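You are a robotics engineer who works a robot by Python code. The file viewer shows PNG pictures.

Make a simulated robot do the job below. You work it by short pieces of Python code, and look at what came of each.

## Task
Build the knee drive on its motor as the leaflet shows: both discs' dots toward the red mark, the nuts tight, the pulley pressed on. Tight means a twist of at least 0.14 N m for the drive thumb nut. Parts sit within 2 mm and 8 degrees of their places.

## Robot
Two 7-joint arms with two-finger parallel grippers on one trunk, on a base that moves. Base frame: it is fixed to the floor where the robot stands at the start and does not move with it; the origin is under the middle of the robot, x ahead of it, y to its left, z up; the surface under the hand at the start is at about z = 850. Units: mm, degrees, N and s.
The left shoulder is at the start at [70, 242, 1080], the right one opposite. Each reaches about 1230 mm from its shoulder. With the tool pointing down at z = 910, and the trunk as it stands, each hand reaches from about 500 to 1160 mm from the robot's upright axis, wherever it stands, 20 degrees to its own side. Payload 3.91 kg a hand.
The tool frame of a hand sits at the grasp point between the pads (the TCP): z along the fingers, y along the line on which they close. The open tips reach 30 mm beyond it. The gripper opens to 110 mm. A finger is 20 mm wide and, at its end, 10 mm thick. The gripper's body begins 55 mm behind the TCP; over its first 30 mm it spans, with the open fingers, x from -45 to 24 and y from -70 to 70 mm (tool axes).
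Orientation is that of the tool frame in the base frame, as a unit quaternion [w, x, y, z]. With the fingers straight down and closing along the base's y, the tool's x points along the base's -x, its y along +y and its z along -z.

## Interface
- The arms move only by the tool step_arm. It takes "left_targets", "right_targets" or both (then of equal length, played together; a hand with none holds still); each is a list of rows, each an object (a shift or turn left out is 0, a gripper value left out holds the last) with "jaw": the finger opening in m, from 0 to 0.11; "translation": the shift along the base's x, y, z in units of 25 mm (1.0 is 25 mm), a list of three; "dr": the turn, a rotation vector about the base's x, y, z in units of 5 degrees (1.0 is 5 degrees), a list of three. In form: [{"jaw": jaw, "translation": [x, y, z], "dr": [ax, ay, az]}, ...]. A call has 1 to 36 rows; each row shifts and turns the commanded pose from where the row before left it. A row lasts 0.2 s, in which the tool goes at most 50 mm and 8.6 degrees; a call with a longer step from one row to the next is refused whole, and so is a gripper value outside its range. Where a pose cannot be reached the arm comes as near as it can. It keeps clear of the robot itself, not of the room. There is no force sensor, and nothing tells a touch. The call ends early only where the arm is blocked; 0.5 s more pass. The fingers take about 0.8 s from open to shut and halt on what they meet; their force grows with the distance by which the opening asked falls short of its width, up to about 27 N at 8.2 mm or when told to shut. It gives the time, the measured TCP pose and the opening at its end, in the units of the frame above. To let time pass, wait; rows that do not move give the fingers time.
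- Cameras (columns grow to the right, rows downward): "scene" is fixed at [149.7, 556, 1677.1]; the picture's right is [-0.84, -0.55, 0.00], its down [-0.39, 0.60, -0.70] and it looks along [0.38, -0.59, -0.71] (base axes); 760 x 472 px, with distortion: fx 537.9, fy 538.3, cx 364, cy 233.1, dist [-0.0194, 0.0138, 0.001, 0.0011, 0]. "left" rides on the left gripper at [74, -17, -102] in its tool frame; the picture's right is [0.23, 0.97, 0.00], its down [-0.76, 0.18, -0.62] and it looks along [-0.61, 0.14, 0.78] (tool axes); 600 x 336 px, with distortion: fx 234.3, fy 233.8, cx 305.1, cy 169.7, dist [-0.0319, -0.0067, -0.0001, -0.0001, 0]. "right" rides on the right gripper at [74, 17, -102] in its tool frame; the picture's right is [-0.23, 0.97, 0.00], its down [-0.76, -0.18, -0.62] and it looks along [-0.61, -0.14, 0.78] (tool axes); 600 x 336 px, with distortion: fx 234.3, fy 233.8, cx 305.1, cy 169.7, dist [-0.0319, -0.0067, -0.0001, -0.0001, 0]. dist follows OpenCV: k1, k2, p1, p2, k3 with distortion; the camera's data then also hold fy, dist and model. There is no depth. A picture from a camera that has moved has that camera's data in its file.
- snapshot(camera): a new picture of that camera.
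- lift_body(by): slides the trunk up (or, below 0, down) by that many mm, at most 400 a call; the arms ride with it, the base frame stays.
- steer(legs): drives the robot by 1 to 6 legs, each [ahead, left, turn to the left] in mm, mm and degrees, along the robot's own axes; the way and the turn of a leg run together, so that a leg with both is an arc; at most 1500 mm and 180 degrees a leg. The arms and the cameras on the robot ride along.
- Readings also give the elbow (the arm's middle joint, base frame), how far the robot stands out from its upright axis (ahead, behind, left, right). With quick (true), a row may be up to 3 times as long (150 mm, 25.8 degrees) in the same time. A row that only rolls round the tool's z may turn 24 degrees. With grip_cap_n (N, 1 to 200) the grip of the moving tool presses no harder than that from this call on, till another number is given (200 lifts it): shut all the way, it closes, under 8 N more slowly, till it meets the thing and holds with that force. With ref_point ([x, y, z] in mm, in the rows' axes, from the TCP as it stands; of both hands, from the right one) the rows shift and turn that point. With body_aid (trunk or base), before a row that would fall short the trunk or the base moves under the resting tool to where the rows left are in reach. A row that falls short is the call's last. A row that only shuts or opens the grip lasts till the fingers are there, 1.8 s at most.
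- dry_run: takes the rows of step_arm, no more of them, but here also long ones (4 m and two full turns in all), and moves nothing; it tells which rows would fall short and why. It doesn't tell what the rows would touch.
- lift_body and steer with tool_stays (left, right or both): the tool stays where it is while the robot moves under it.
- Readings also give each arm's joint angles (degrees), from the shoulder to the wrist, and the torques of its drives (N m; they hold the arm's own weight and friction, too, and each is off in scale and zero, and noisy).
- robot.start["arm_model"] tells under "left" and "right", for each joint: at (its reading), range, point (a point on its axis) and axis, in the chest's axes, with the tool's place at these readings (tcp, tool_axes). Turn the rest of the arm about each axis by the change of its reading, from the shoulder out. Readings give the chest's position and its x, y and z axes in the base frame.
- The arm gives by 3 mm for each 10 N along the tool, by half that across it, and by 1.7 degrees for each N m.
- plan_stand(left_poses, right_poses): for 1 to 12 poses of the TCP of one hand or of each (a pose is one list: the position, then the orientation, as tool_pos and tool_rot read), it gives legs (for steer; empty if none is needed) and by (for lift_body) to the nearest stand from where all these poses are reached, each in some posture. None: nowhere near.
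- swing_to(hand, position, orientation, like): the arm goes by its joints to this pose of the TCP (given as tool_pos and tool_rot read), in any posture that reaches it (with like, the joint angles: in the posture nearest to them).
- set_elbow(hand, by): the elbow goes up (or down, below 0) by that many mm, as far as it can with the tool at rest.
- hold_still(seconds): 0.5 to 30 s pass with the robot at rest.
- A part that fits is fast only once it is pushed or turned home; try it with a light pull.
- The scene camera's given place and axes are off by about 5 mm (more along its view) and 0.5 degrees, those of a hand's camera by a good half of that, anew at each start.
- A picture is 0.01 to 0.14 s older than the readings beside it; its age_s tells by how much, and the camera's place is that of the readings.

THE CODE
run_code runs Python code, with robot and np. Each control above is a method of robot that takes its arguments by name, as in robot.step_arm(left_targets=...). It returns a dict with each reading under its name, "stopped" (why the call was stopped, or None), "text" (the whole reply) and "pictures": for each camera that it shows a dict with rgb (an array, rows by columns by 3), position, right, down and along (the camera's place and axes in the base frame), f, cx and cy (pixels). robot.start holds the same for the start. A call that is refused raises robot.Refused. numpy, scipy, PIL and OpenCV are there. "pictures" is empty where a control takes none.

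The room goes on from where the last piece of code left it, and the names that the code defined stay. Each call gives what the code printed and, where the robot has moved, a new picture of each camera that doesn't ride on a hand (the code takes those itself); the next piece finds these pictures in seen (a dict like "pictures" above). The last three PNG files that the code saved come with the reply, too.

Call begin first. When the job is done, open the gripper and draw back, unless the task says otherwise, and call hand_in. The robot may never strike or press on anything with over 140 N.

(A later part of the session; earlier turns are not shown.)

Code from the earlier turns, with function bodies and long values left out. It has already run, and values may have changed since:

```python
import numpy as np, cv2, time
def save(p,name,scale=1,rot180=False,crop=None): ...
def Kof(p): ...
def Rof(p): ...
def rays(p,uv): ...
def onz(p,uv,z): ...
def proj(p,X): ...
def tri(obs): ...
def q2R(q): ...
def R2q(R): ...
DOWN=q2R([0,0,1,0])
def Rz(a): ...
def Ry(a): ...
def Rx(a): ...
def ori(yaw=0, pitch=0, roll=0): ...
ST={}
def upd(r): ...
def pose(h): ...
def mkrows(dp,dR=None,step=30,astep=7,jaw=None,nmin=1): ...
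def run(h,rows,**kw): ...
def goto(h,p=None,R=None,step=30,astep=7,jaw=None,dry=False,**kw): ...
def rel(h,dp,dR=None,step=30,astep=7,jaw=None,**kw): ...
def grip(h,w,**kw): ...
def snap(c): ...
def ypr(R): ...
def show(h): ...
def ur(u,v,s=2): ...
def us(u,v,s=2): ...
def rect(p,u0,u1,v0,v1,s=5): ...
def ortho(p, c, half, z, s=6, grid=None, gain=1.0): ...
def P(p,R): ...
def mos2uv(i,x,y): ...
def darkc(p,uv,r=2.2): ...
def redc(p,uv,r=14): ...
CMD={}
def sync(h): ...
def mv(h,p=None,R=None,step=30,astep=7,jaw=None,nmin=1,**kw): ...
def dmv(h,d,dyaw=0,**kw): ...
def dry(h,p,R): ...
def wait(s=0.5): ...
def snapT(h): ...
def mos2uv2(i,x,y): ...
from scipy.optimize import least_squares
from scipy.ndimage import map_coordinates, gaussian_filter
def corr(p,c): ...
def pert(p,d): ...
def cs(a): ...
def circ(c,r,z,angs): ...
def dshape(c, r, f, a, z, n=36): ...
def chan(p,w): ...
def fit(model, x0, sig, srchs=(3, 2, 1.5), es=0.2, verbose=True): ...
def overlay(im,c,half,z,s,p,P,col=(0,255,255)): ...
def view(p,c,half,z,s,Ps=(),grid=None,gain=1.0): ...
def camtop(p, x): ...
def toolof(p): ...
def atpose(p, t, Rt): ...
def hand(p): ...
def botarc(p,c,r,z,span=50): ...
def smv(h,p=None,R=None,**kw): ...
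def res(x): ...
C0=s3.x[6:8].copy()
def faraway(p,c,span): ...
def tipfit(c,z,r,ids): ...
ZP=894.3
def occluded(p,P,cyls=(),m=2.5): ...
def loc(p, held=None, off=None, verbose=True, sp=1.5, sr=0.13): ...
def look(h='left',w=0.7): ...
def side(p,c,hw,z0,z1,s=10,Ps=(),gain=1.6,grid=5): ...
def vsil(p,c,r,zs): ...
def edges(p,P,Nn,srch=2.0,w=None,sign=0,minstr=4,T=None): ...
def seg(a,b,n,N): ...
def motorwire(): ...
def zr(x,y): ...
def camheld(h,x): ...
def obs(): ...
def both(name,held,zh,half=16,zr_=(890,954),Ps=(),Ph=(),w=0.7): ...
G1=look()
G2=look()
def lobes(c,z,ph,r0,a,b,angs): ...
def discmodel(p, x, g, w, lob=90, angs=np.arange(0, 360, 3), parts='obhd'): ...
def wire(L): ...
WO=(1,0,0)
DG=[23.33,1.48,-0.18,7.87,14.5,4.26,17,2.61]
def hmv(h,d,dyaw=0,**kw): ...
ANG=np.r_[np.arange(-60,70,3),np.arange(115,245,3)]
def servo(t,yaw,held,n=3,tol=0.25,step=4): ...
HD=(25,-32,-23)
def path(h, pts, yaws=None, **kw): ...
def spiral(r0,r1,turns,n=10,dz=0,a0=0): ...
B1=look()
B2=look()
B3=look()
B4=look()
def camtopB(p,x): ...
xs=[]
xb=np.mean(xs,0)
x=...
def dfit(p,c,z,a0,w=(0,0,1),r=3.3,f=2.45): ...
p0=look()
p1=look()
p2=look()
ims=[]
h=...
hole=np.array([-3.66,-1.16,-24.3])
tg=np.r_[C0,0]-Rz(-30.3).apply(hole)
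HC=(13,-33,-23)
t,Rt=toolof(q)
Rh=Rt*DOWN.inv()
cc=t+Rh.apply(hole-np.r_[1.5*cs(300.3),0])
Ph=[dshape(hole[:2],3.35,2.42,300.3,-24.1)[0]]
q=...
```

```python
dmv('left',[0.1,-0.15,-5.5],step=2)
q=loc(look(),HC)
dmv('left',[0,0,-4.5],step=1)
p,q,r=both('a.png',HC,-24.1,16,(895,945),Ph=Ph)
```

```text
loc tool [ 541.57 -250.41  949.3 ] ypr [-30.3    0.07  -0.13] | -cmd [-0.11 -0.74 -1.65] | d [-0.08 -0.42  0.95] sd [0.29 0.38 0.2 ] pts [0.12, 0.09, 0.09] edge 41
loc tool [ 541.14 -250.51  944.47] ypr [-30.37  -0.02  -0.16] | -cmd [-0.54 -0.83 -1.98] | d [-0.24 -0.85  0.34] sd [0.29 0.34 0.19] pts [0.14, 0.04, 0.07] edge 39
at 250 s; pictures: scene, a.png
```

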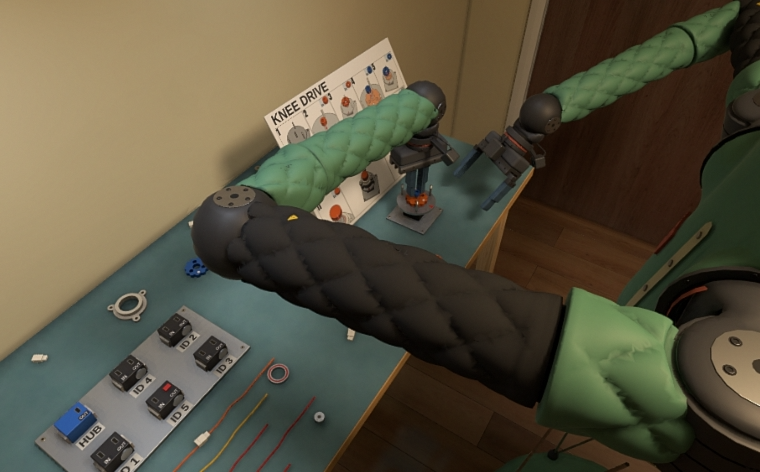

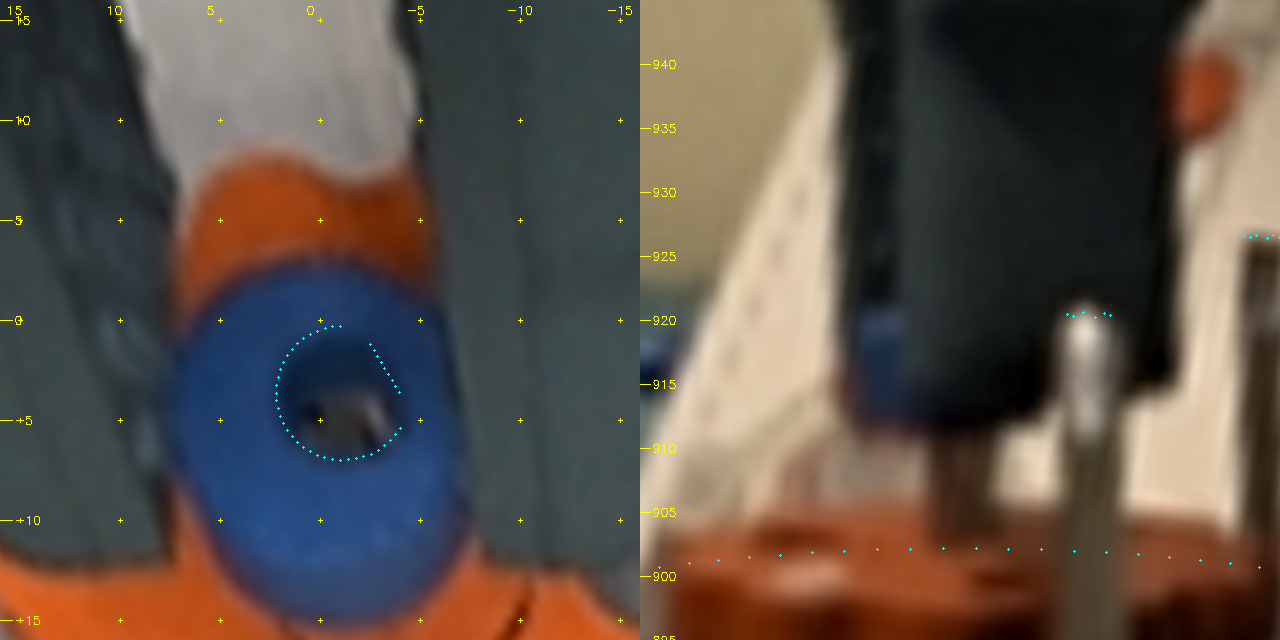

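```python
dmv('left',[0,0,-11],step=2)
q=loc(look(),HC); t=toolof(q)[0]
assert t[2]<936
dmv('left',[0,0,0.8])
grip('left',24)
dmv('left',[0,0,30],step=8); 
smv('left',[538,-250,965],ori(0),jaw=90)
MCYL=[(C0,26,ZP,ZP+8),(C0,9.5,ZP,ZP+16),(C0,3,ZP,916)]
p=look(); q=loc(p); r=obs()
x=fit(lambda x:discmodel(q,x,DG,WO,parts='hd')[1:],[*(C0+[0,-1.5]),ZP+8,180],[3,3,1,5]); print(x[:2]-C0)
xbc=fit(lambda x:[(q,*circ(x[:2],x[3],x[2],np.r_[np.arange(-80,-10,6),np.arange(35,95,6)]),dict(w=(-1,0,1),sign=-1)),(q,*circ(x[:2],x[3],x[2]-8,np.arange(130,260,8)),dict(w=(-1,0,1),sign=-1))],[*(C0+[0,1.5]),ZP+16,7.6],[2,2,.001,.5]); print(xbc[:2]-C0)
save(np.hstack([view(q,C0,32,ZP+16,10,[circ(xbc,7.6,ZP+16,np.arange(0,360,10))[0]]),side(r,C0,32,880,944,10,motorwire()+[circ(xbc,7.6,ZP+16,np.arange(0,360,10))[0]],1.3)]),'a.png')
smv('left',[540,-100,1010],ori(0))
smv('left',[620,120,1010],ori(0))
smv('left',[832,137,935],ori(0),jaw=66); E1=look(); save(E1,'l.png',2,True); show('left')
```

```text
loc tool [ 541.2  -250.51  935.11] ypr [-30.4   -0.04  -0.18] | -cmd [-0.49 -0.84 -0.34] | d [0.38 0.2  0.11] sd [0.26 0.28 0.19] pts [0.05, 0.12, 0.09] edge 40
loc tool [ 537.41 -251.24  963.43] ypr [0.26 0.15 0.27] | -cmd [-0.59 -1.24 -1.57] | d [0.93 0.75 1.36] sd [0.34 0.37 0.22] pts [0.08, 0.16, 0.18] edge 71
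fit [ 536.97 -250.99  902.74  180.21] n 48 of 48 mad 0.09
[-0.34 -1.3 ]
fit [ 537.71 -248.27  910.3     7.58] n 39 of 39 mad 0.1
[0.4  1.42]
left [830.4 135.2 933.6] ypr [0.23 0.   0.34] w 65.7 q [87.8, 33.9, -97.4, 81.0, 89.2, -80.9, 47.5] t 262.8
at 263 s; pictures: scene, a.png, l.png
```

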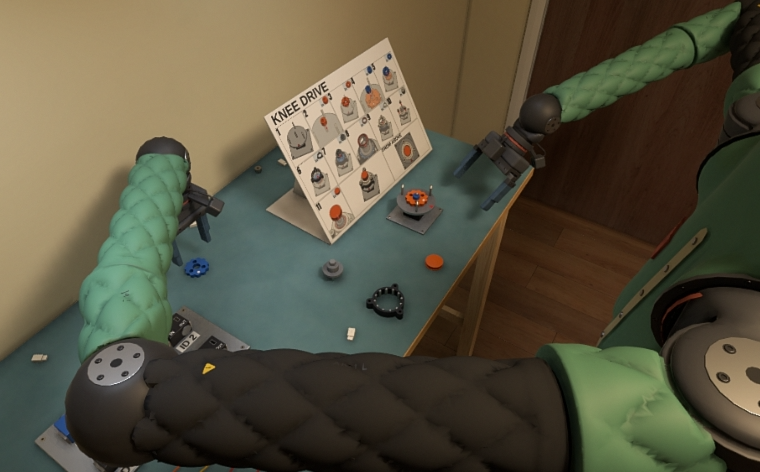

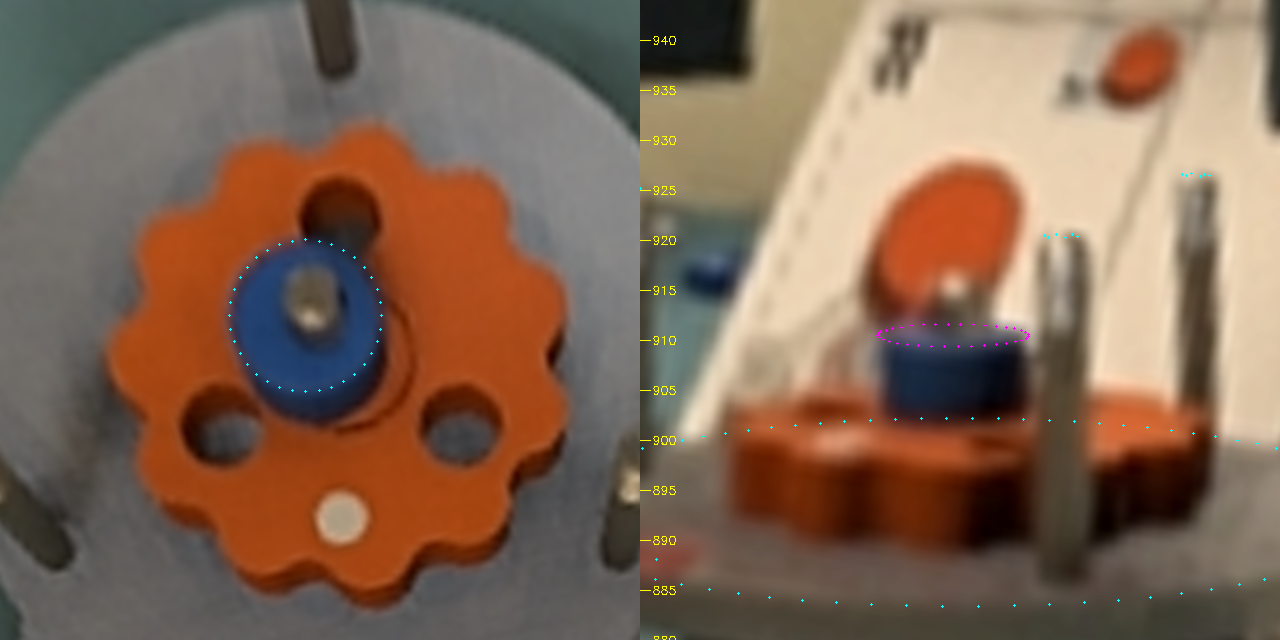

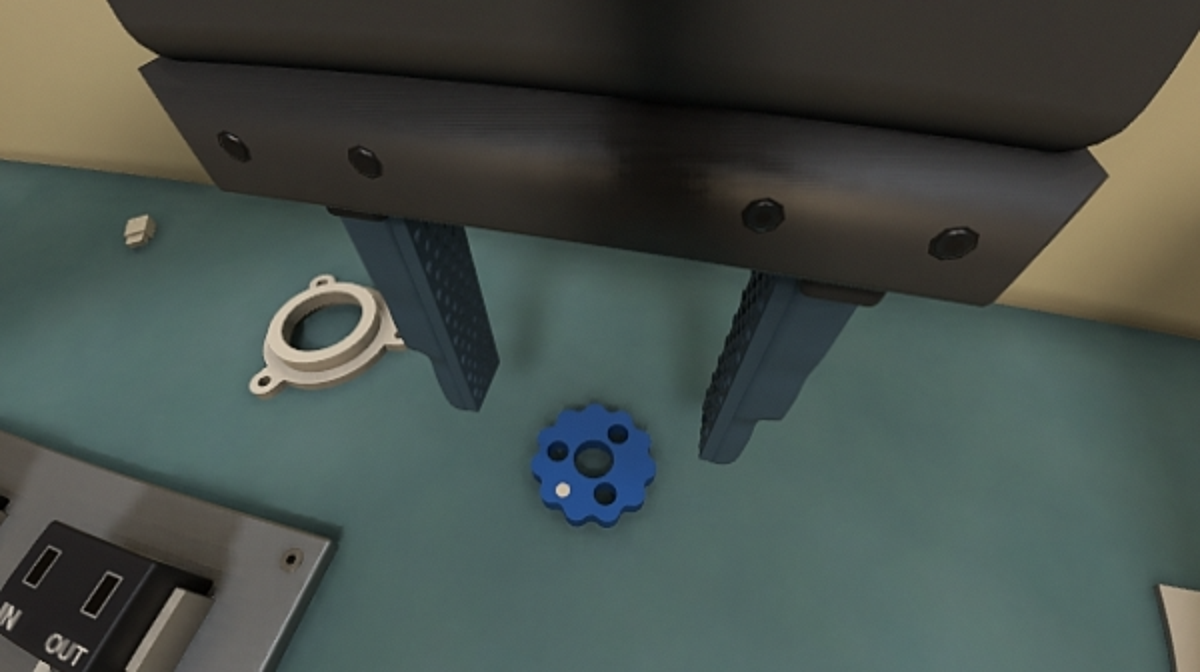

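```python
WB=(0,0,1)
c=onz(E1,ur(594,459),858.3); d=onz(E1,ur(562,490),858.3); a=np.degrees(np.arctan2(*(d-c)[:2][::-1])); print(c,a)
def discB(p,x,**k):
    L=discmodel(p,x,DG,WB,lob=-90,**k)
    return [(a_,b_,c_,(dict(w=(1,0,0),sign=-1) if o['w']==(0,1,0) else o)) for a_,b_,c_,o in L]
x=fit(lambda x:discB(E1,x),[c[0],c[1],858.3,a],[3,3,2,5]); xe=x
save(view(E1,x,32,x[2],10,wire(discB(E1,x)),10,1.3),'a.png')
t=toolof(E1)[0]; off=CMD['left'][0]-t; print(off)
smv('left',[x[0]+off[0],x[1]+off[1],890],ori(x[3]-180),step=10,jaw=60)
p=look(); h=hand(p); print(toolof(p)[0],pose('left')[0])
x=fit(lambda x:discB(h,x,parts='hbd'),[0,0,-30,180],[3,3,3,5],srchs=(4,3,2))
x=fit(lambda x:discB(h,x),x,[3,3,3,5])
save(view(h,(0,0),(35,45),x[2],10,wire(discB(h,x)),10,1.3),'b.png')
```

```text
[832.44 136.84 858.3 ] 148.82470528267984
fit [832.8  137.07 857.49 150.27] n 222 of 222 mad 0.1
[2.34 0.58 1.11]
[835.56 137.41 888.27] [834.8 135.6 888.6]
fit [ -0.93  -0.24 -29.82 179.68] n 102 of 102 mad 0.09
fit [ -0.61  -0.18 -30.48 179.68] n 222 of 222 mad 0.1
at 265 s; pictures: scene, a.png, b.png
```

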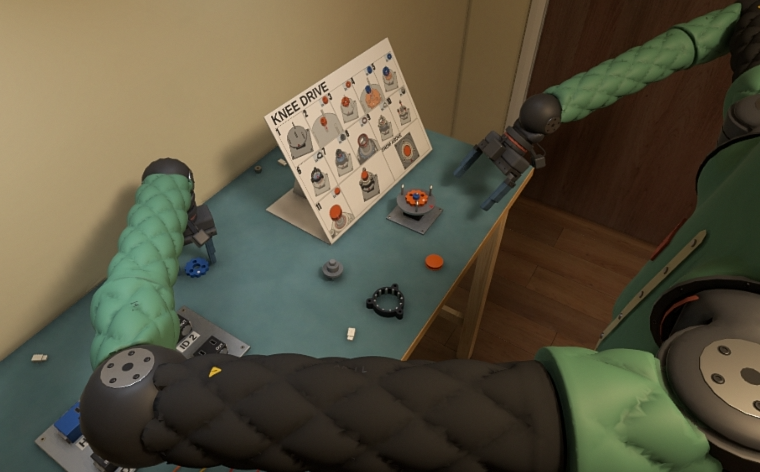

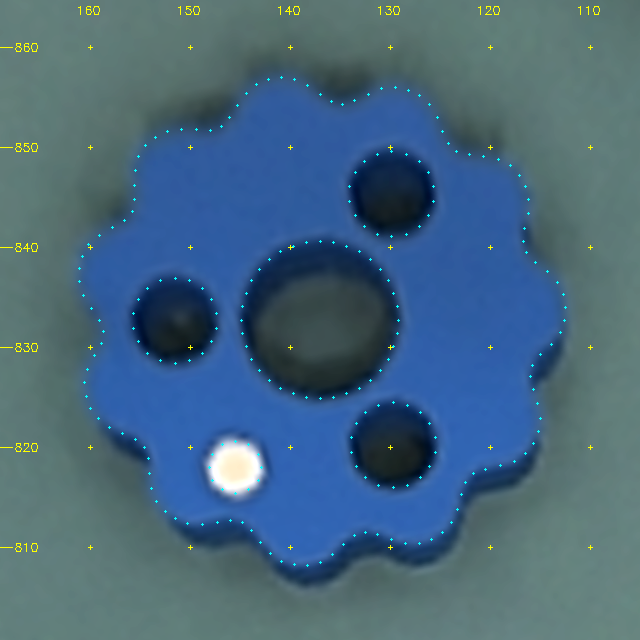

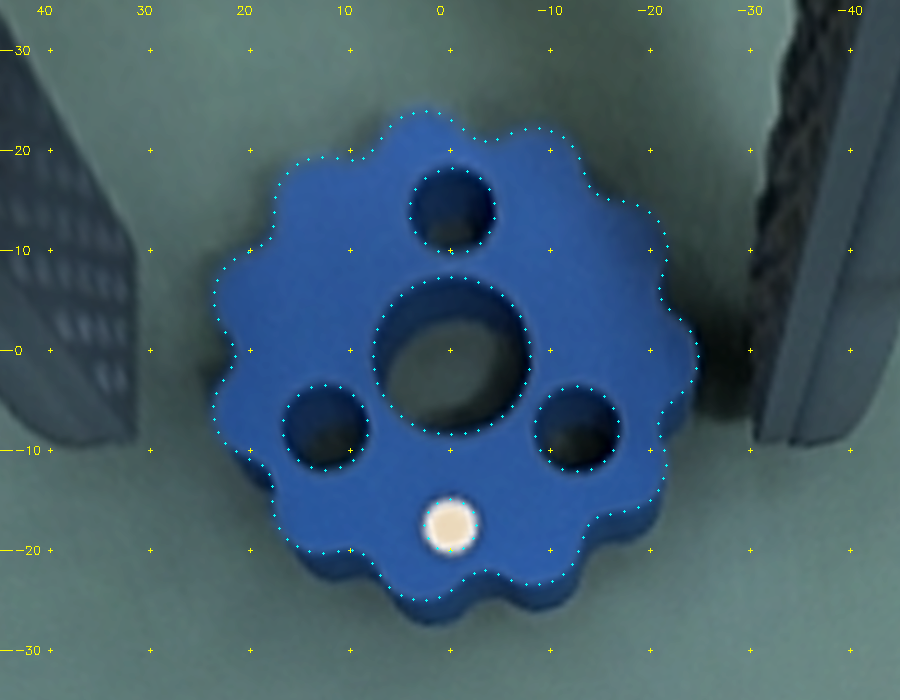

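```python
hmv('left',[-0.6,-0.8,-6.2],-0.3,step=3)
h=hand(look()); x=fit(lambda x:discB(h,x),[0,0.5,-24,180],[3,3,3,5])
grip('left',51); grip('left',0); print(ST['left_width'])
dmv('left',[0,0,8],step=4); dmv('left',[0,0,100])
smv('left',[600,120,1000],ori(0))
smv('left',[540,-60,1000],ori(0))
smv('left',[538,-247.0,990],ori(0))
smv('left',[538,-247.0,962],ori(0),step=10)
p=look(); h=hand(p)
xh=fit(lambda x:discB(h,x,parts='hd'),[0,.5,-24,180],[3,3,3,5])
xh=fit(lambda x:discB(h,x,parts='ohd',angs=np.arange(-50,60,3)),xh,[3,3,3,5])
q=loc(p,HD)
save(view(h,(0,0),(45,45),xh[2],10,wire(discB(h,xh,angs=ANG)),10,1.3),'a.png')
```

```text
fit [ -0.38   0.49 -24.32 180.15] n 222 of 222 mad 0.1
47.3
dev left [-2.3 -4.2  0.7] 0.16205682887045084 time: 274.8
dev left [-2.2 -4.  -3. ] 0.11459152082900123 time: 276.6
fit [ -0.22   0.62 -23.72 180.06] n 64 of 66 mad 0.08
fit [ -0.2    0.63 -23.75 180.03] n 98 of 103 mad 0.11
loc tool [ 537.21 -248.51  960.43] ypr [ 0.06  0.1  -0.05] | -cmd [-0.79 -1.51 -1.57] | d [-0.35  0.59  0.22] sd [0.33 0.34 0.29] pts [0.03, 0.1, 0.07] edge 22
at 278 s; pictures: scene, a.png
```

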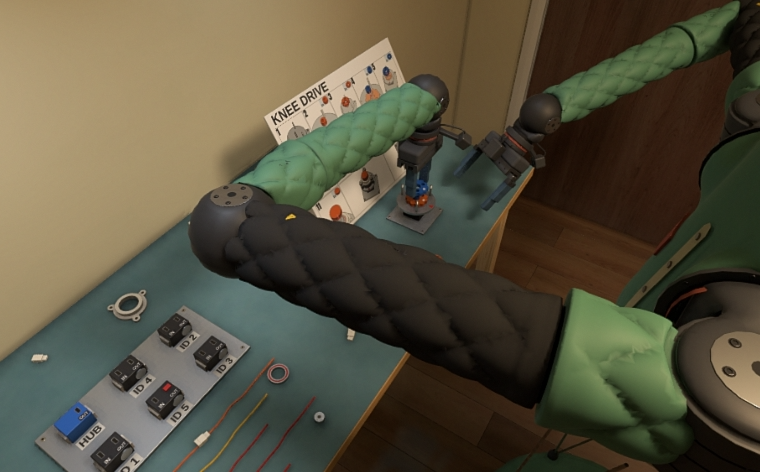

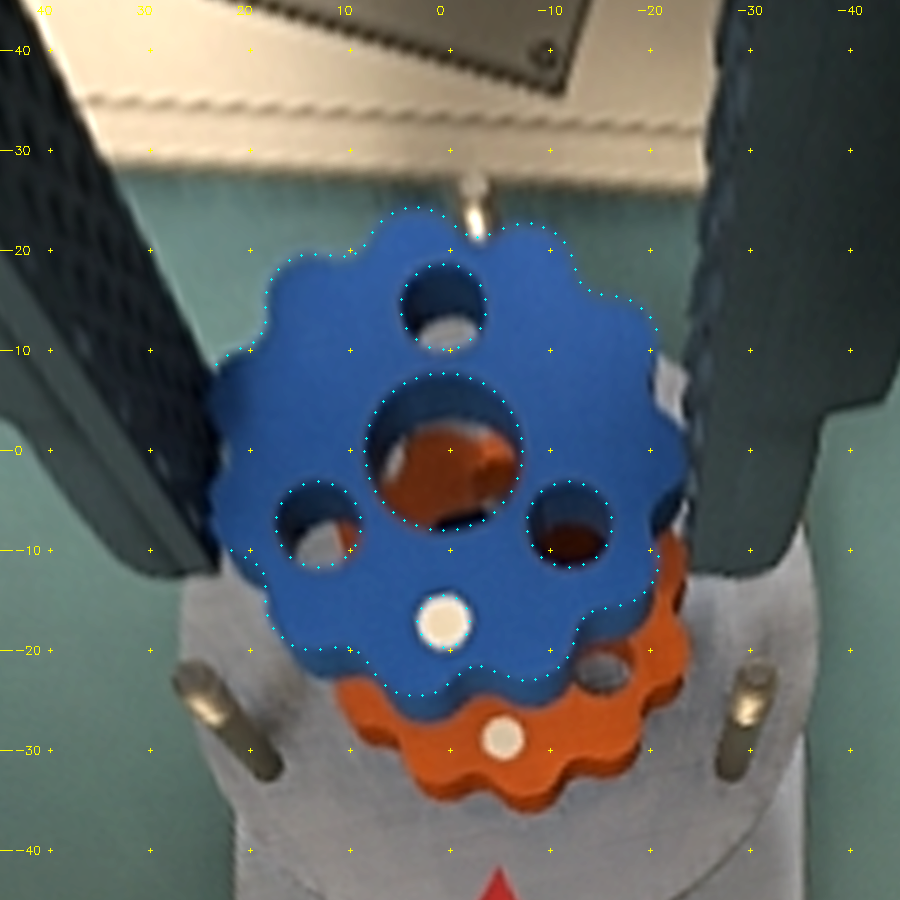

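```python
q=servo([537.7,-248.8,944],0.0,HD,n=2,tol=0.35)
Ph=wire(discB(h,xh,angs=ANG))
dmv('left',[0,0,-3.2],step=1)
p,q,r=both('a.png',HD,-23.8,30,(880,944),Ph=Ph)
if toolof(q)[0][2]>941.5:
    path('left',spiral(0.3,0.9,3))
    p,q,r=both('b.png',HD,-23.8,30,(880,944),Ph=Ph)
```

```text
loc tool [ 537.25 -248.52  960.34] ypr [ 0.03  0.1  -0.06] | -cmd [-0.75 -1.52 -1.66] | d [-0.31  0.65  0.13] sd [0.34 0.35 0.3 ] pts [0.04, 0.13, 0.13] edge 22
loc tool [ 537.53 -248.73  944.53] ypr [0.09 0.19 0.01] | -cmd [-0.92 -1.44 -1.13] | d [-1.9  -0.47  1.17] sd [0.31 0.31 0.25] pts [0.04, 0.06, 0.06] edge 23
loc tool [ 537.81 -248.83  940.72] ypr [ 0.03  0.17 -0.04] | -cmd [-0.64 -1.55 -1.74] | d [ 0.41 -0.5  -1.09] sd [0.28 0.3  0.22] pts [0.0, 0.04, 0.1] edge 25
at 283 s; pictures: scene, a.png
```

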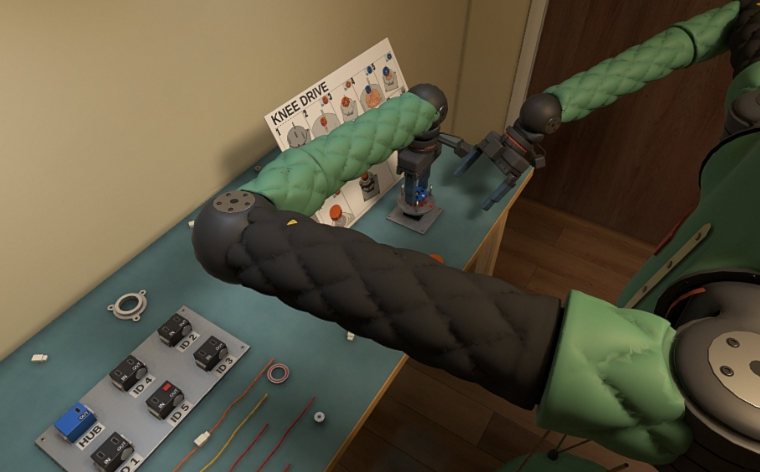

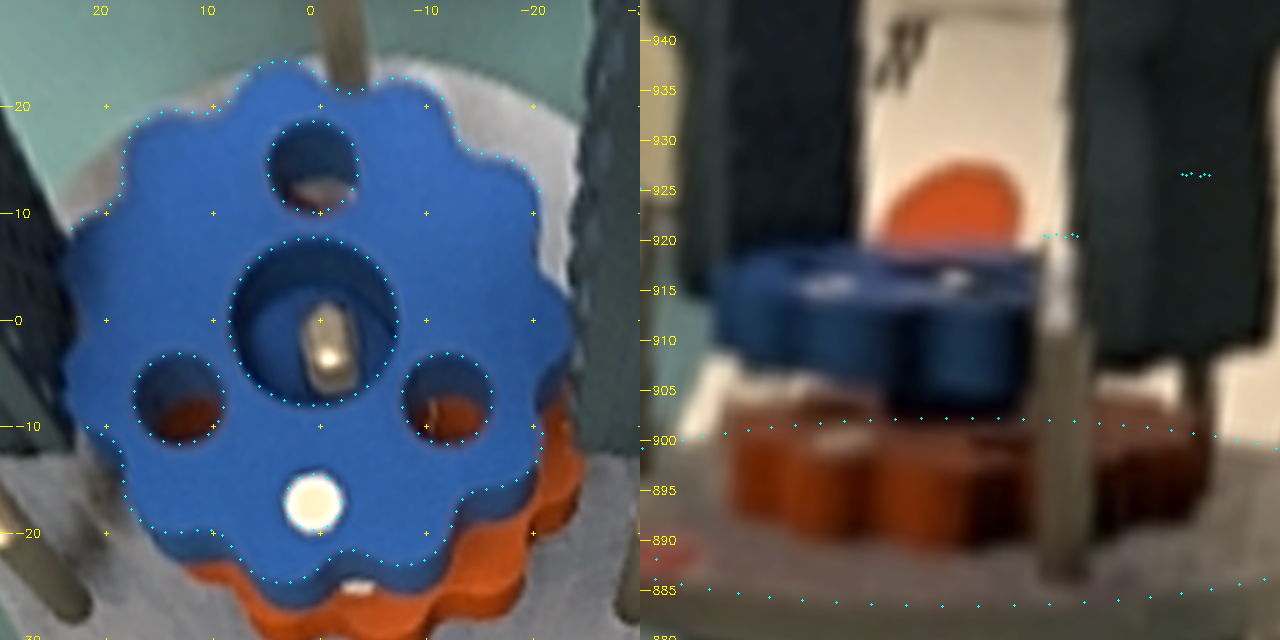

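```python
dmv('left',[0,0,-7.3],step=1.5)
q=loc(look(),HD); t=toolof(q)[0]
assert t[2]<935.5
dmv('left',[0,0,0.6])
grip('left',56)
dmv('left',[0,0,30],step=8); grip('left',100)
MCYL=[(C0,26,ZP,ZP+16),(C0,3,ZP,916)]
p=look(); q=loc(p); r=obs()
x=fit(lambda x:discB(q,x,parts='hd'),[*(C0+[0,1.5]),ZP+16,180],[3,3,3,5]); print(x[:2]-C0)
im1=np.hstack([view(q,C0,32,ZP+16,10,wire(discB(q,x))),side(r,C0,32,880,944,10,motorwire(),1.3)])
save(im1,'a.png')
smv('left',[555,-249,960],ori(0,-25))
q=loc(look())
pins=np.concatenate([circ(C0+25.5*cs(a),2,ZP+16,np.arange(0,360,30))[0] for a in range(0,360,30)])
save(view(q,C0,45,ZP+16,11,[pins]),'b.png')
```

```text
loc tool [ 537.14 -248.93  934.31] ypr [ 0.05  0.12 -0.09] | -cmd [-1.3  -1.65 -0.85] | d [-0.06  0.95 -0.52] sd [0.25 0.28 0.18] pts [0.05, 0.12, 0.05] edge 40
loc tool [ 537.64 -248.47  963.88] ypr [ 0.09 -0.08 -0.07] | -cmd [-0.81 -1.19 -1.88] | d [-0.3   0.84  0.8 ] sd [0.32 0.34 0.19] pts [0.04, 0.14, 0.09] edge 75
fit [ 537.19 -248.21  910.4   180.23] n 66 of 66 mad 0.09
[-0.12  1.48]
loc tool [ 553.85 -250.15  957.7 ] ypr [  0.15 -24.85   0.11] | -cmd [-1.15 -1.15 -2.3 ] | d [-0.81 -0.01  0.52] sd [0.32 0.35 0.14] pts [0.03, 0.1, 0.23, 0.09, 0.11] edge 103
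at 290 s; pictures: scene, a.png, b.png
```

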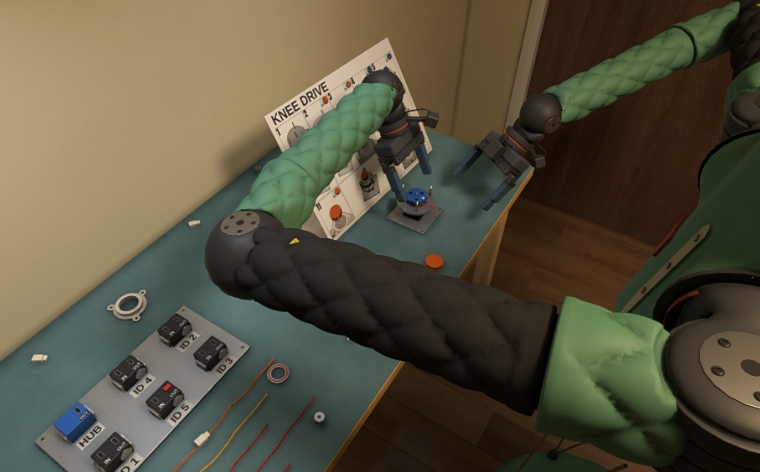

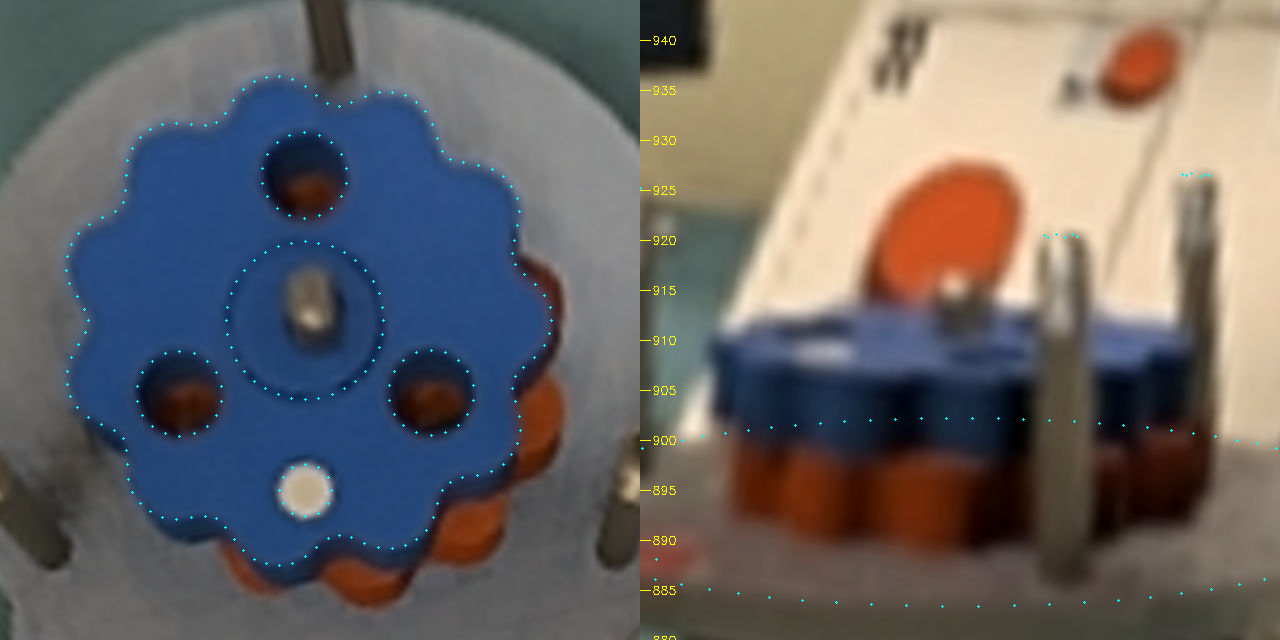

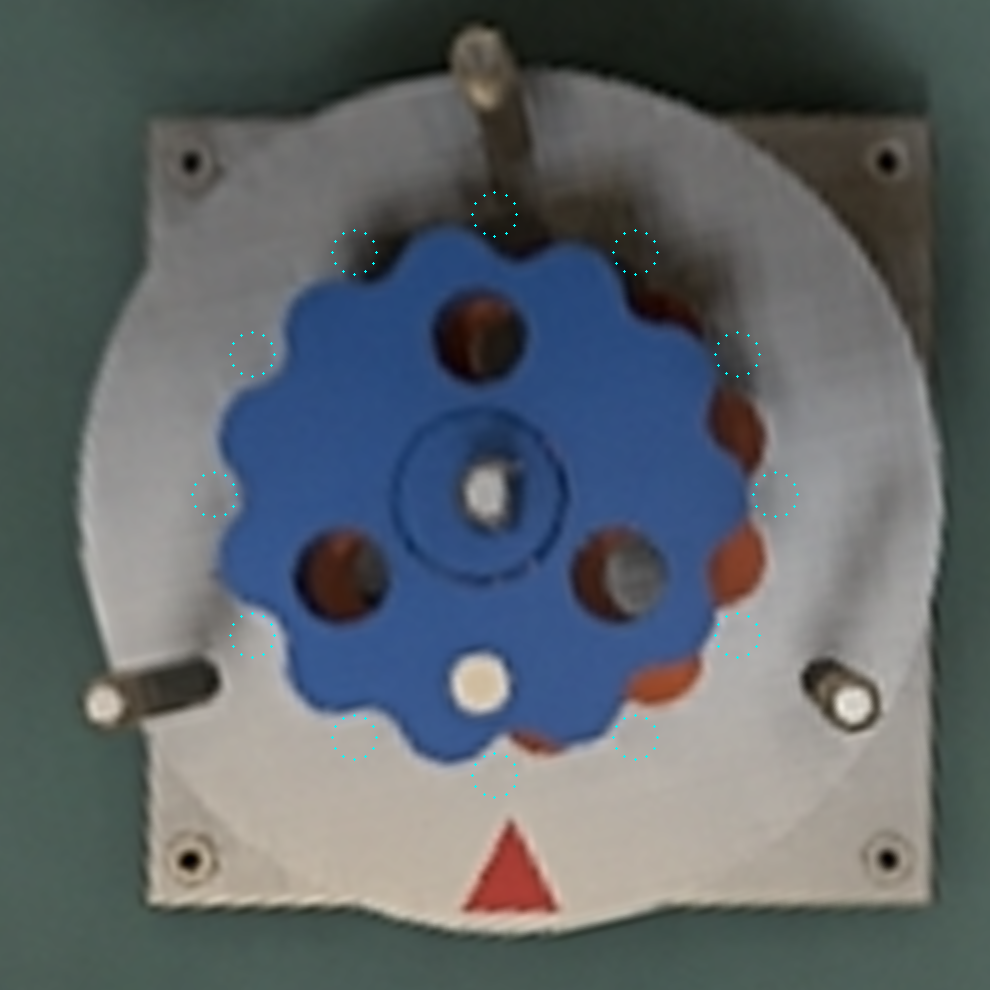

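```python
def ringmodel(p,x,g,parts='pho',oa=None):
    c=np.array(x[:2]); z=x[2]; a=x[3]; L=[]; W=(.33,.33,.33)
    if 'p' in parts:
        for k in range(12):
            cc=c+g[0]*cs(a+30*k); v=np.degrees(np.arctan2(*(cc-p['position'][:2])[::-1]))
            L.append((p,*circ(cc,g[1],z+g[5],np.arange(0,360,45)),dict(w=W,sign=-1,minstr=15)))
    if 'h' in parts:
        for k in range(3): L.append((p,*circ(c+g[2]*cs(a+120*k),g[3],z,np.arange(0,360,24)),dict(w=W,sign=1,minstr=2)))
    if 'o' in parts:
        an=np.array([t for t in np.arange(0,360,3) if 20<t%120<100]); P,Nn=circ(c,g[4],z,a+an)
        k=((P[:,:2]-p['position'][:2])*Nn[:,:2]).sum(1)>0
        if k.sum(): L.append((p,P[k],Nn[k],dict(w=W,sign=1)))
    return L
RG=[25.5,1.7,36,2.8,30.6,0]
for p in (G1,G2):
    x=fit(lambda x:ringmodel(p,x[:4],x[4:]),[457.6,1.2,868,39.4]+RG,[3,3,3,5,1,1,.001,1,1,.5])
smv('left',[540,-200,1000],ori(0))
smv('left',[460,2,935],ori(39.4),jaw=80)
p=look(); G3=p; print(toolof(p)[0])
x=fit(lambda x:ringmodel(p,x[:4],x[4:]),[457.6,1.2,867,39.4]+RG,[3,3,3,5,1,1,.001,1,1,.5],srchs=(3,2,1.5))
save(view(p,x,48,x[2],10,wire(ringmodel(p,x[:4],x[4:])),10,2),'a.png')
```

```text
fit [457.28   1.14 867.67  39.42  25.81   1.46  36.     2.76  30.95   0.01] n 198 of 222 mad 0.1
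Traceback (most recent call last):
  File "code53", line 17, in <module>
    x=fit(lambda x:ringmodel(p,x[:4],x[4:]),[457.6,1.2,868,39.4]+RG,[3,3,3,5,1,1,.001,1,1,.5])
ValueError: operands could not be broadcast together with shapes (55,2) (52,2)
at 290 s; pictures: none, as the robot has not moved
```

```python
def ringmodel(p,x,g,parts='pho',ref=None,oa=None):
    c=np.array(x[:2]); z=x[2]; a=x[3]; L=[]; W=(.33,.33,.33)
    if 'p' in parts:
        for k in range(12):
            cc=c+g[0]*cs(a+30*k)
            L.append((p,*circ(cc,g[1],z+g[5],np.arange(0,360,45)),dict(w=W,sign=-1,minstr=15)))
    if 'h' in parts:
        for k in range(3): L.append((p,*circ(c+g[2]*cs(a+120*k),g[3],z,np.arange(0,360,24)),dict(w=W,sign=1,minstr=2)))
    if 'o' in parts:
        an=np.array([t for t in np.arange(0,360,3) if 20<t%120<100]) if oa is None else np.array(oa)
        P,Nn=circ(ref[:2],g[4],z,ref[3]+an); k=((P[:,:2]-p['position'][:2])*Nn[:,:2]).sum(1)>0
        if k.sum(): L.append((p,*circ(c,g[4],z,a+an[k]),dict(w=W,sign=1)))
    return L
r0=[457.6,1.2,868,39.4]
x=fit(lambda x:ringmodel(G2,x[:4],x[4:],ref=r0),r0+RG,[3,3,3,5,1,1,.001,1,1,.5])
smv('left',[540,-200,1000],ori(0))
smv('left',[460,2,935],ori(39.4),jaw=80)
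p=look(); G3=p; print(toolof(p)[0])
x=fit(lambda x:ringmodel(p,x[:4],x[4:],ref=r0),r0+RG,[3,3,3,5,1,1,.001,1,1,.5],srchs=(3,2,1.5))
save(view(p,x,48,x[2],10,wire(ringmodel(p,x[:4],x[4:],ref=r0)),10,2),'a.png')
```

```text
Traceback (most recent call last):
  File "code54", line 16, in <module>
    x=fit(lambda x:ringmodel(G2,x[:4],x[4:],ref=r0),r0+RG,[3,3,3,5,1,1,.001,1,1,.5])
ValueError: operands could not be broadcast together with shapes (54,2) (52,2)
at 290 s; pictures: none, as the robot has not moved
```

```python
def farangs(p,c,r,angs):
    angs=np.asarray(angs,float); n=cs(angs); return angs[((np.asarray(c[:2])+r*n-p['position'][:2])*n).sum(1)>0]
def ringmodel(p,x,g,parts='pho',ref=None,oa=None):
    c=np.array(x[:2]); z=x[2]; a=x[3]; L=[]; W=(.33,.33,.33)
    if 'p' in parts:
        for k in range(12):
            cc=c+g[0]*cs(a+30*k)
            L.append((p,*circ(cc,g[1],z+g[5],np.arange(0,360,45)),dict(w=W,sign=-1,minstr=15)))
    if 'h' in parts:
        for k in range(3): L.append((p,*circ(c+g[2]*cs(a+120*k),g[3],z,np.arange(0,360,24)),dict(w=W,sign=1,minstr=2)))
    if 'o' in parts:
        an=np.array([t for t in np.arange(0,360,3) if 20<t%120<100]) if oa is None else np.array(oa)
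        an=farangs(p,ref,31,an+ref[3])-ref[3]
        if len(an): L.append((p,*circ(c,g[4],z,a+an),dict(w=W,sign=1)))
    return L
x=fit(lambda x:ringmodel(G2,x[:4],x[4:],ref=r0),r0+RG,[3,3,3,5,1,1,.001,1,1,.5])
smv('left',[540,-200,1000],ori(0))
smv('left',[460,2,935],ori(39.4),jaw=80)
p=look(); G3=p; print(toolof(p)[0])
x=fit(lambda x:ringmodel(p,x[:4],x[4:],ref=r0),r0+RG,[3,3,3,5,1,1,.001,1,1,.5],srchs=(3,2,1.5))
save(view(p,x,48,x[2],10,wire(ringmodel(p,x[:4],x[4:],ref=r0)),10,2),'a.png')
```

```text
fit [457.37   1.4  869.12  39.42  25.8    1.48  36.     2.77  30.9    0.06] n 193 of 193 mad 0.1
[458.21   0.45 933.82]
fit [456.67   0.7  868.45  39.39  25.79   1.48  36.     2.74  30.88   0.04] n 195 of 195 mad 0.1
at 296 s; pictures: scene, a.png
```

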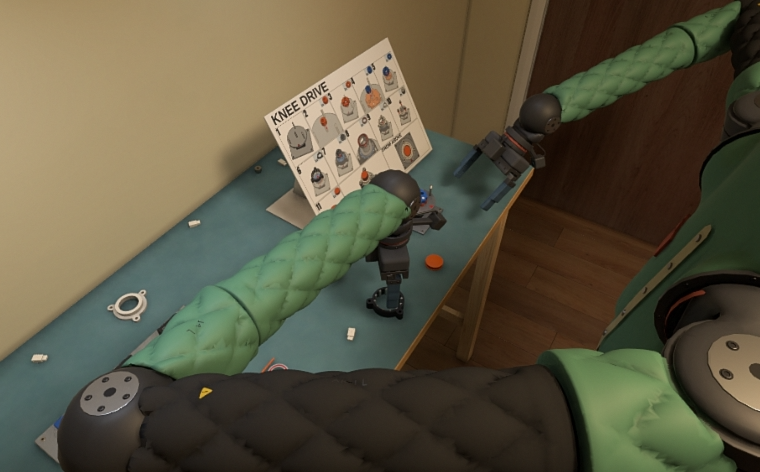

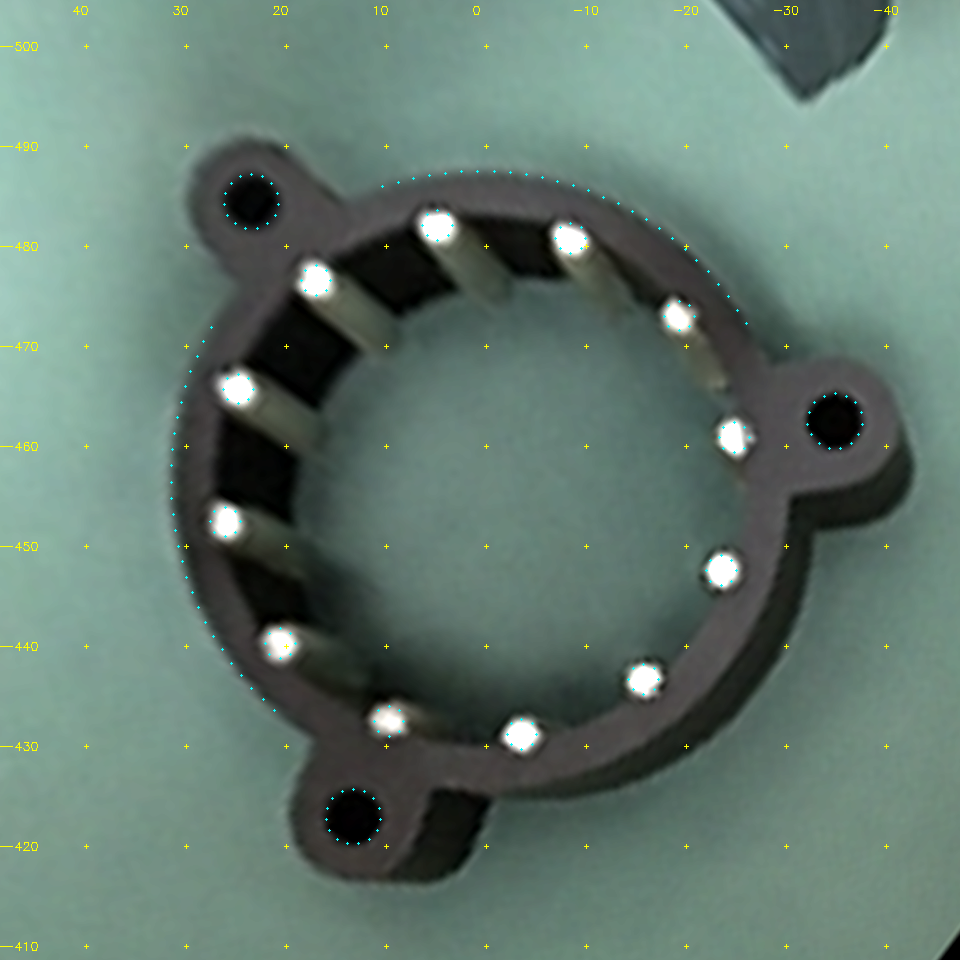

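```python
RG=[25.8,1.48,36,2.75,30.9,0]
t=toolof(p)[0]; dd=np.r_[x[:2]+2.5*cs(39.4)-t[:2],0]
dmv('left',dd+[0,0,-30],step=10); dmv('left',[0,0,-17],step=5,jaw=74)
p=look(); h=hand(p); print(toolof(p)[0],pose('left')[0])
rh=[-2.5,0,-18.4,0]
x=fit(lambda x:ringmodel(h,x,RG,'ph'),rh,[3,3,3,5],srchs=(3,2,1.5))
save(view(h,(0,0),(45,50),x[2],10,wire(ringmodel(h,x,RG,ref=rh))+[[[a,b,x[2]] for a in np.arange(-10,11,1) for b in(-31,31)]],10,2),'a.png')
```

```text
[459.26   2.46 887.01] [459.    0.3 887.7]
fit [ -3.08   0.71 -19.48  -0.02] n 141 of 141 mad 0.19
at 299 s; pictures: scene, a.png
```

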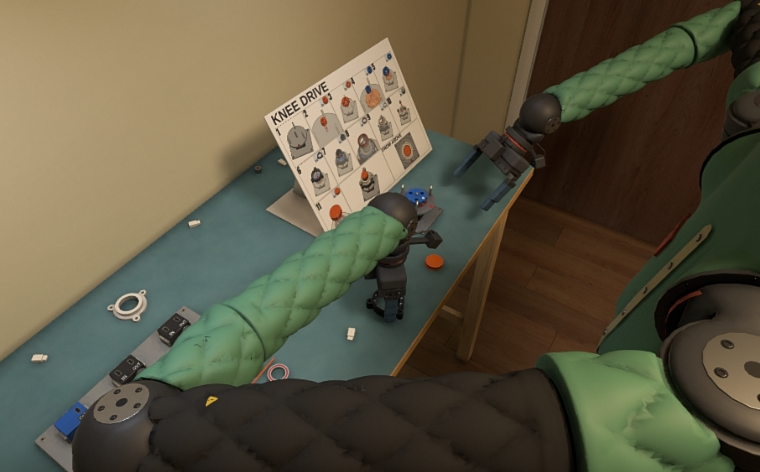

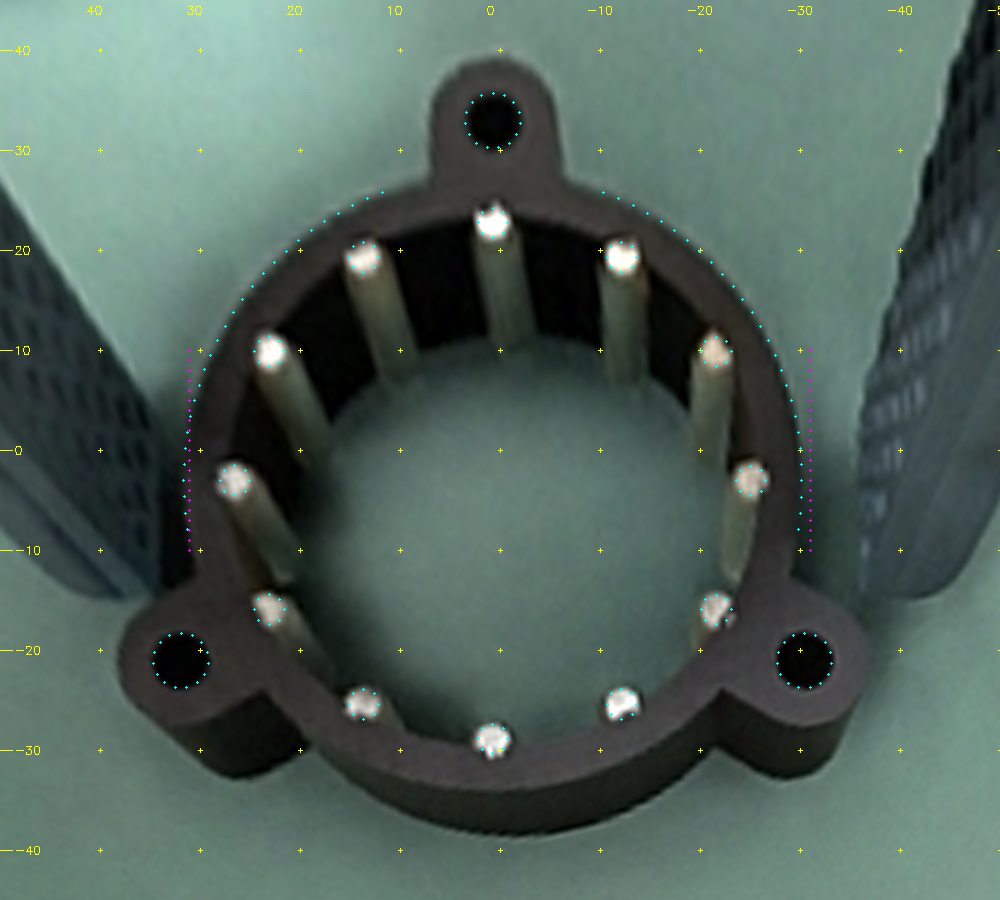

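```python
hmv('left',[-0.3,0.4,-2.5])
grip('left',65); grip('left',0); print(ST['left_width'])
dmv('left',[0,0,8],step=4); dmv('left',[0,0,100])
smv('left',[530,-150,995],ori(10))
smv('left',[540.5,-248.3,995],ori(0))
smv('left',[540.5,-248.3,970],ori(0),step=10)
p=look(); h=hand(p); rh=[-2.8,0.2,-17,0]
xh=fit(lambda x:ringmodel(h,x,RG,'ph'),rh,[3,3,3,5],srchs=(3,2,1.5))
xh=fit(lambda x:ringmodel(h,x,RG,'pho',ref=rh,oa=np.r_[20:65:3,-65:-20:3]),xh,[3,3,3,5],srchs=(2,1.5))
HR=(34,-35,-17)
save(view(h,(-5,0),(55,55),xh[2],9,wire(ringmodel(h,xh,RG,ref=rh)),10,1.5),'a.png')
save(p,'l.png',2,True)
```

```text
60.7
dev left [-1.3 -4.5 -3. ] 0.2567761629790239 time: 305.3
dev left [-2.6 -3.2 -2.1] 0.32411300951704336 time: 307.3
fit [ -2.83   0.2  -16.94  -0.12] n 131 of 141 mad 0.28
fit [ -2.83   0.22 -16.94  -0.13] n 160 of 171 mad 0.2
at 310 s; pictures: scene, a.png, l.png
```

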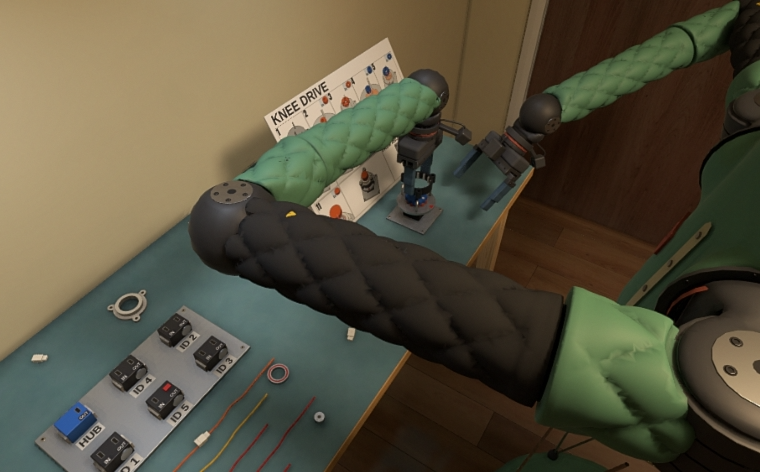

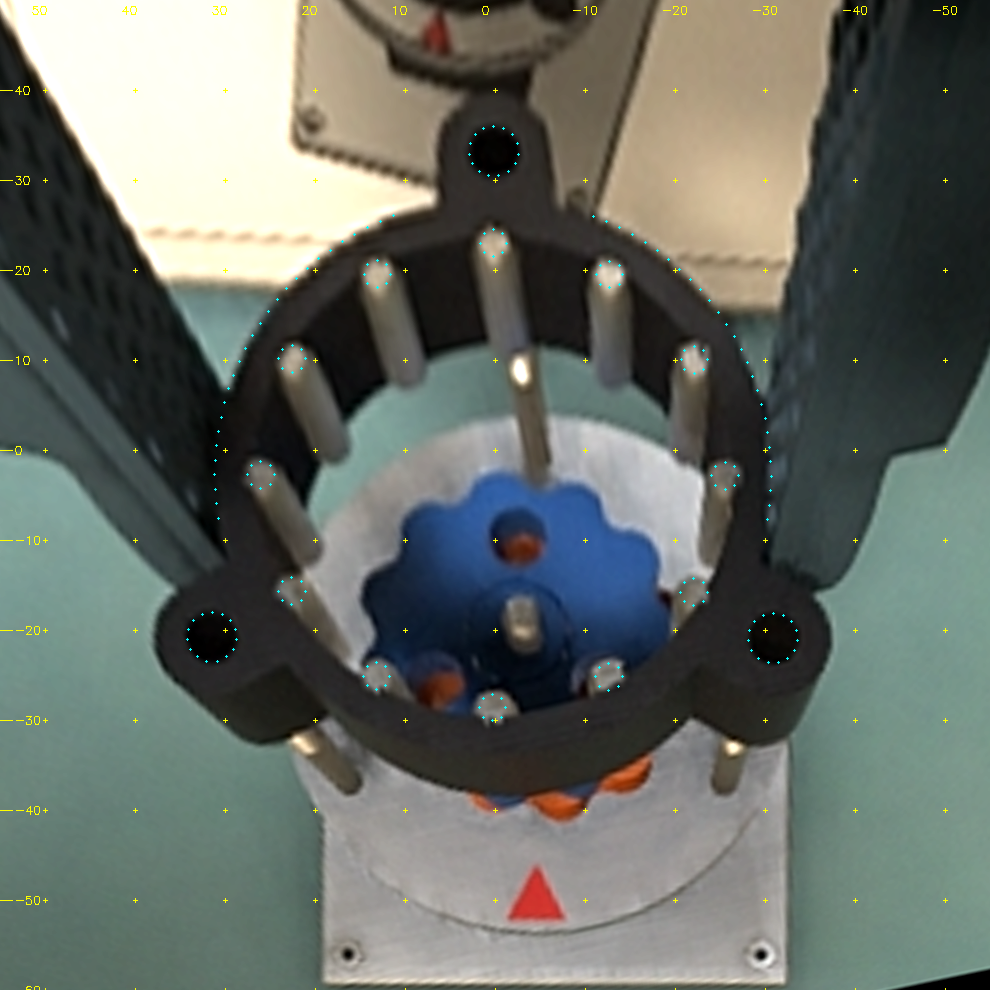

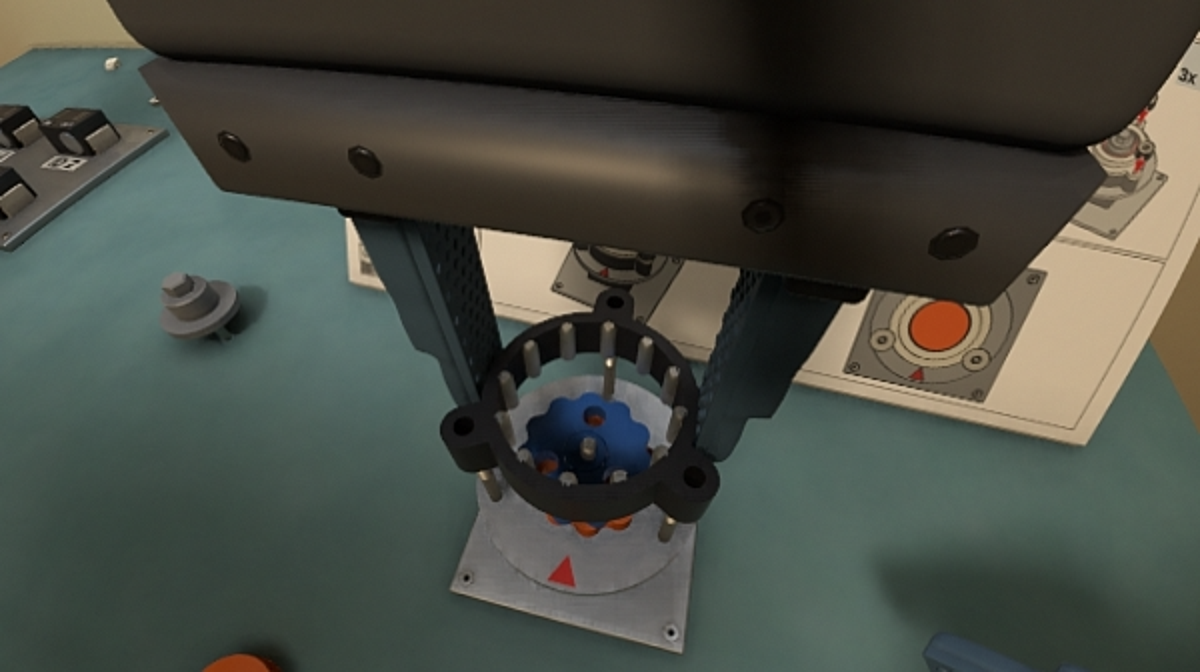

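```python
HR=(44,-35,-17)
def locR(p): return loc(p,HR)
q=servo([540.15,-249.9,961],0.15,(36,-35,-17),n=3,tol=0.3)
Ph=wire(ringmodel(h,xh,RG,'h'))
dmv('left',[0,0,-5],step=1)
p,q,r=both('a.png',(36,-35,-17),-17,45,(880,950),Ph=Ph)
```

```text
loc tool [ 539.25 -250.65  968.93] ypr [0.19 0.05 0.09] | -cmd [-1.25 -2.35 -1.07] | d [0.62 0.03 1.04] sd [0.37 0.38 0.42] pts [0.03, 0.06, 0.18] edge 16
dev left [-2.   -4.35 -0.67] 0.32411300951704336 time: 311.6
loc tool [ 540.44 -250.16  960.79] ypr [ 0.13 -0.02  0.03] | -cmd [-0.96 -2.6  -1.28] | d [-0.19  0.03  0.2 ] sd [0.35 0.35 0.34] pts [0.1, 0.05, 0.12] edge 18
loc tool [ 540.4  -249.49  961.14] ypr [0.23 0.02 0.06] | -cmd [-0.72 -2.19 -1.14] | d [0.53 0.21 0.19] sd [0.37 0.34 0.36] pts [0.04, 0.06, 0.17] edge 17
loc tool [ 540.34 -249.48  961.31] ypr [0.23 0.02 0.05] | -cmd [-0.53 -1.77 -0.83] | d [0.46 0.22 0.36] sd [0.37 0.34 0.35] pts [0.05, 0.02, 0.14] edge 16
loc tool [ 539.74 -250.15  956.49] ypr [ 0.13 -0.02  0.09] | -cmd [-1.13 -2.44 -0.65] | d [ 0.61 -0.18  0.29] sd [0.33 0.36 0.37] pts [0.04, 0.14, 0.1] edge 14
at 316 s; pictures: scene, a.png
```

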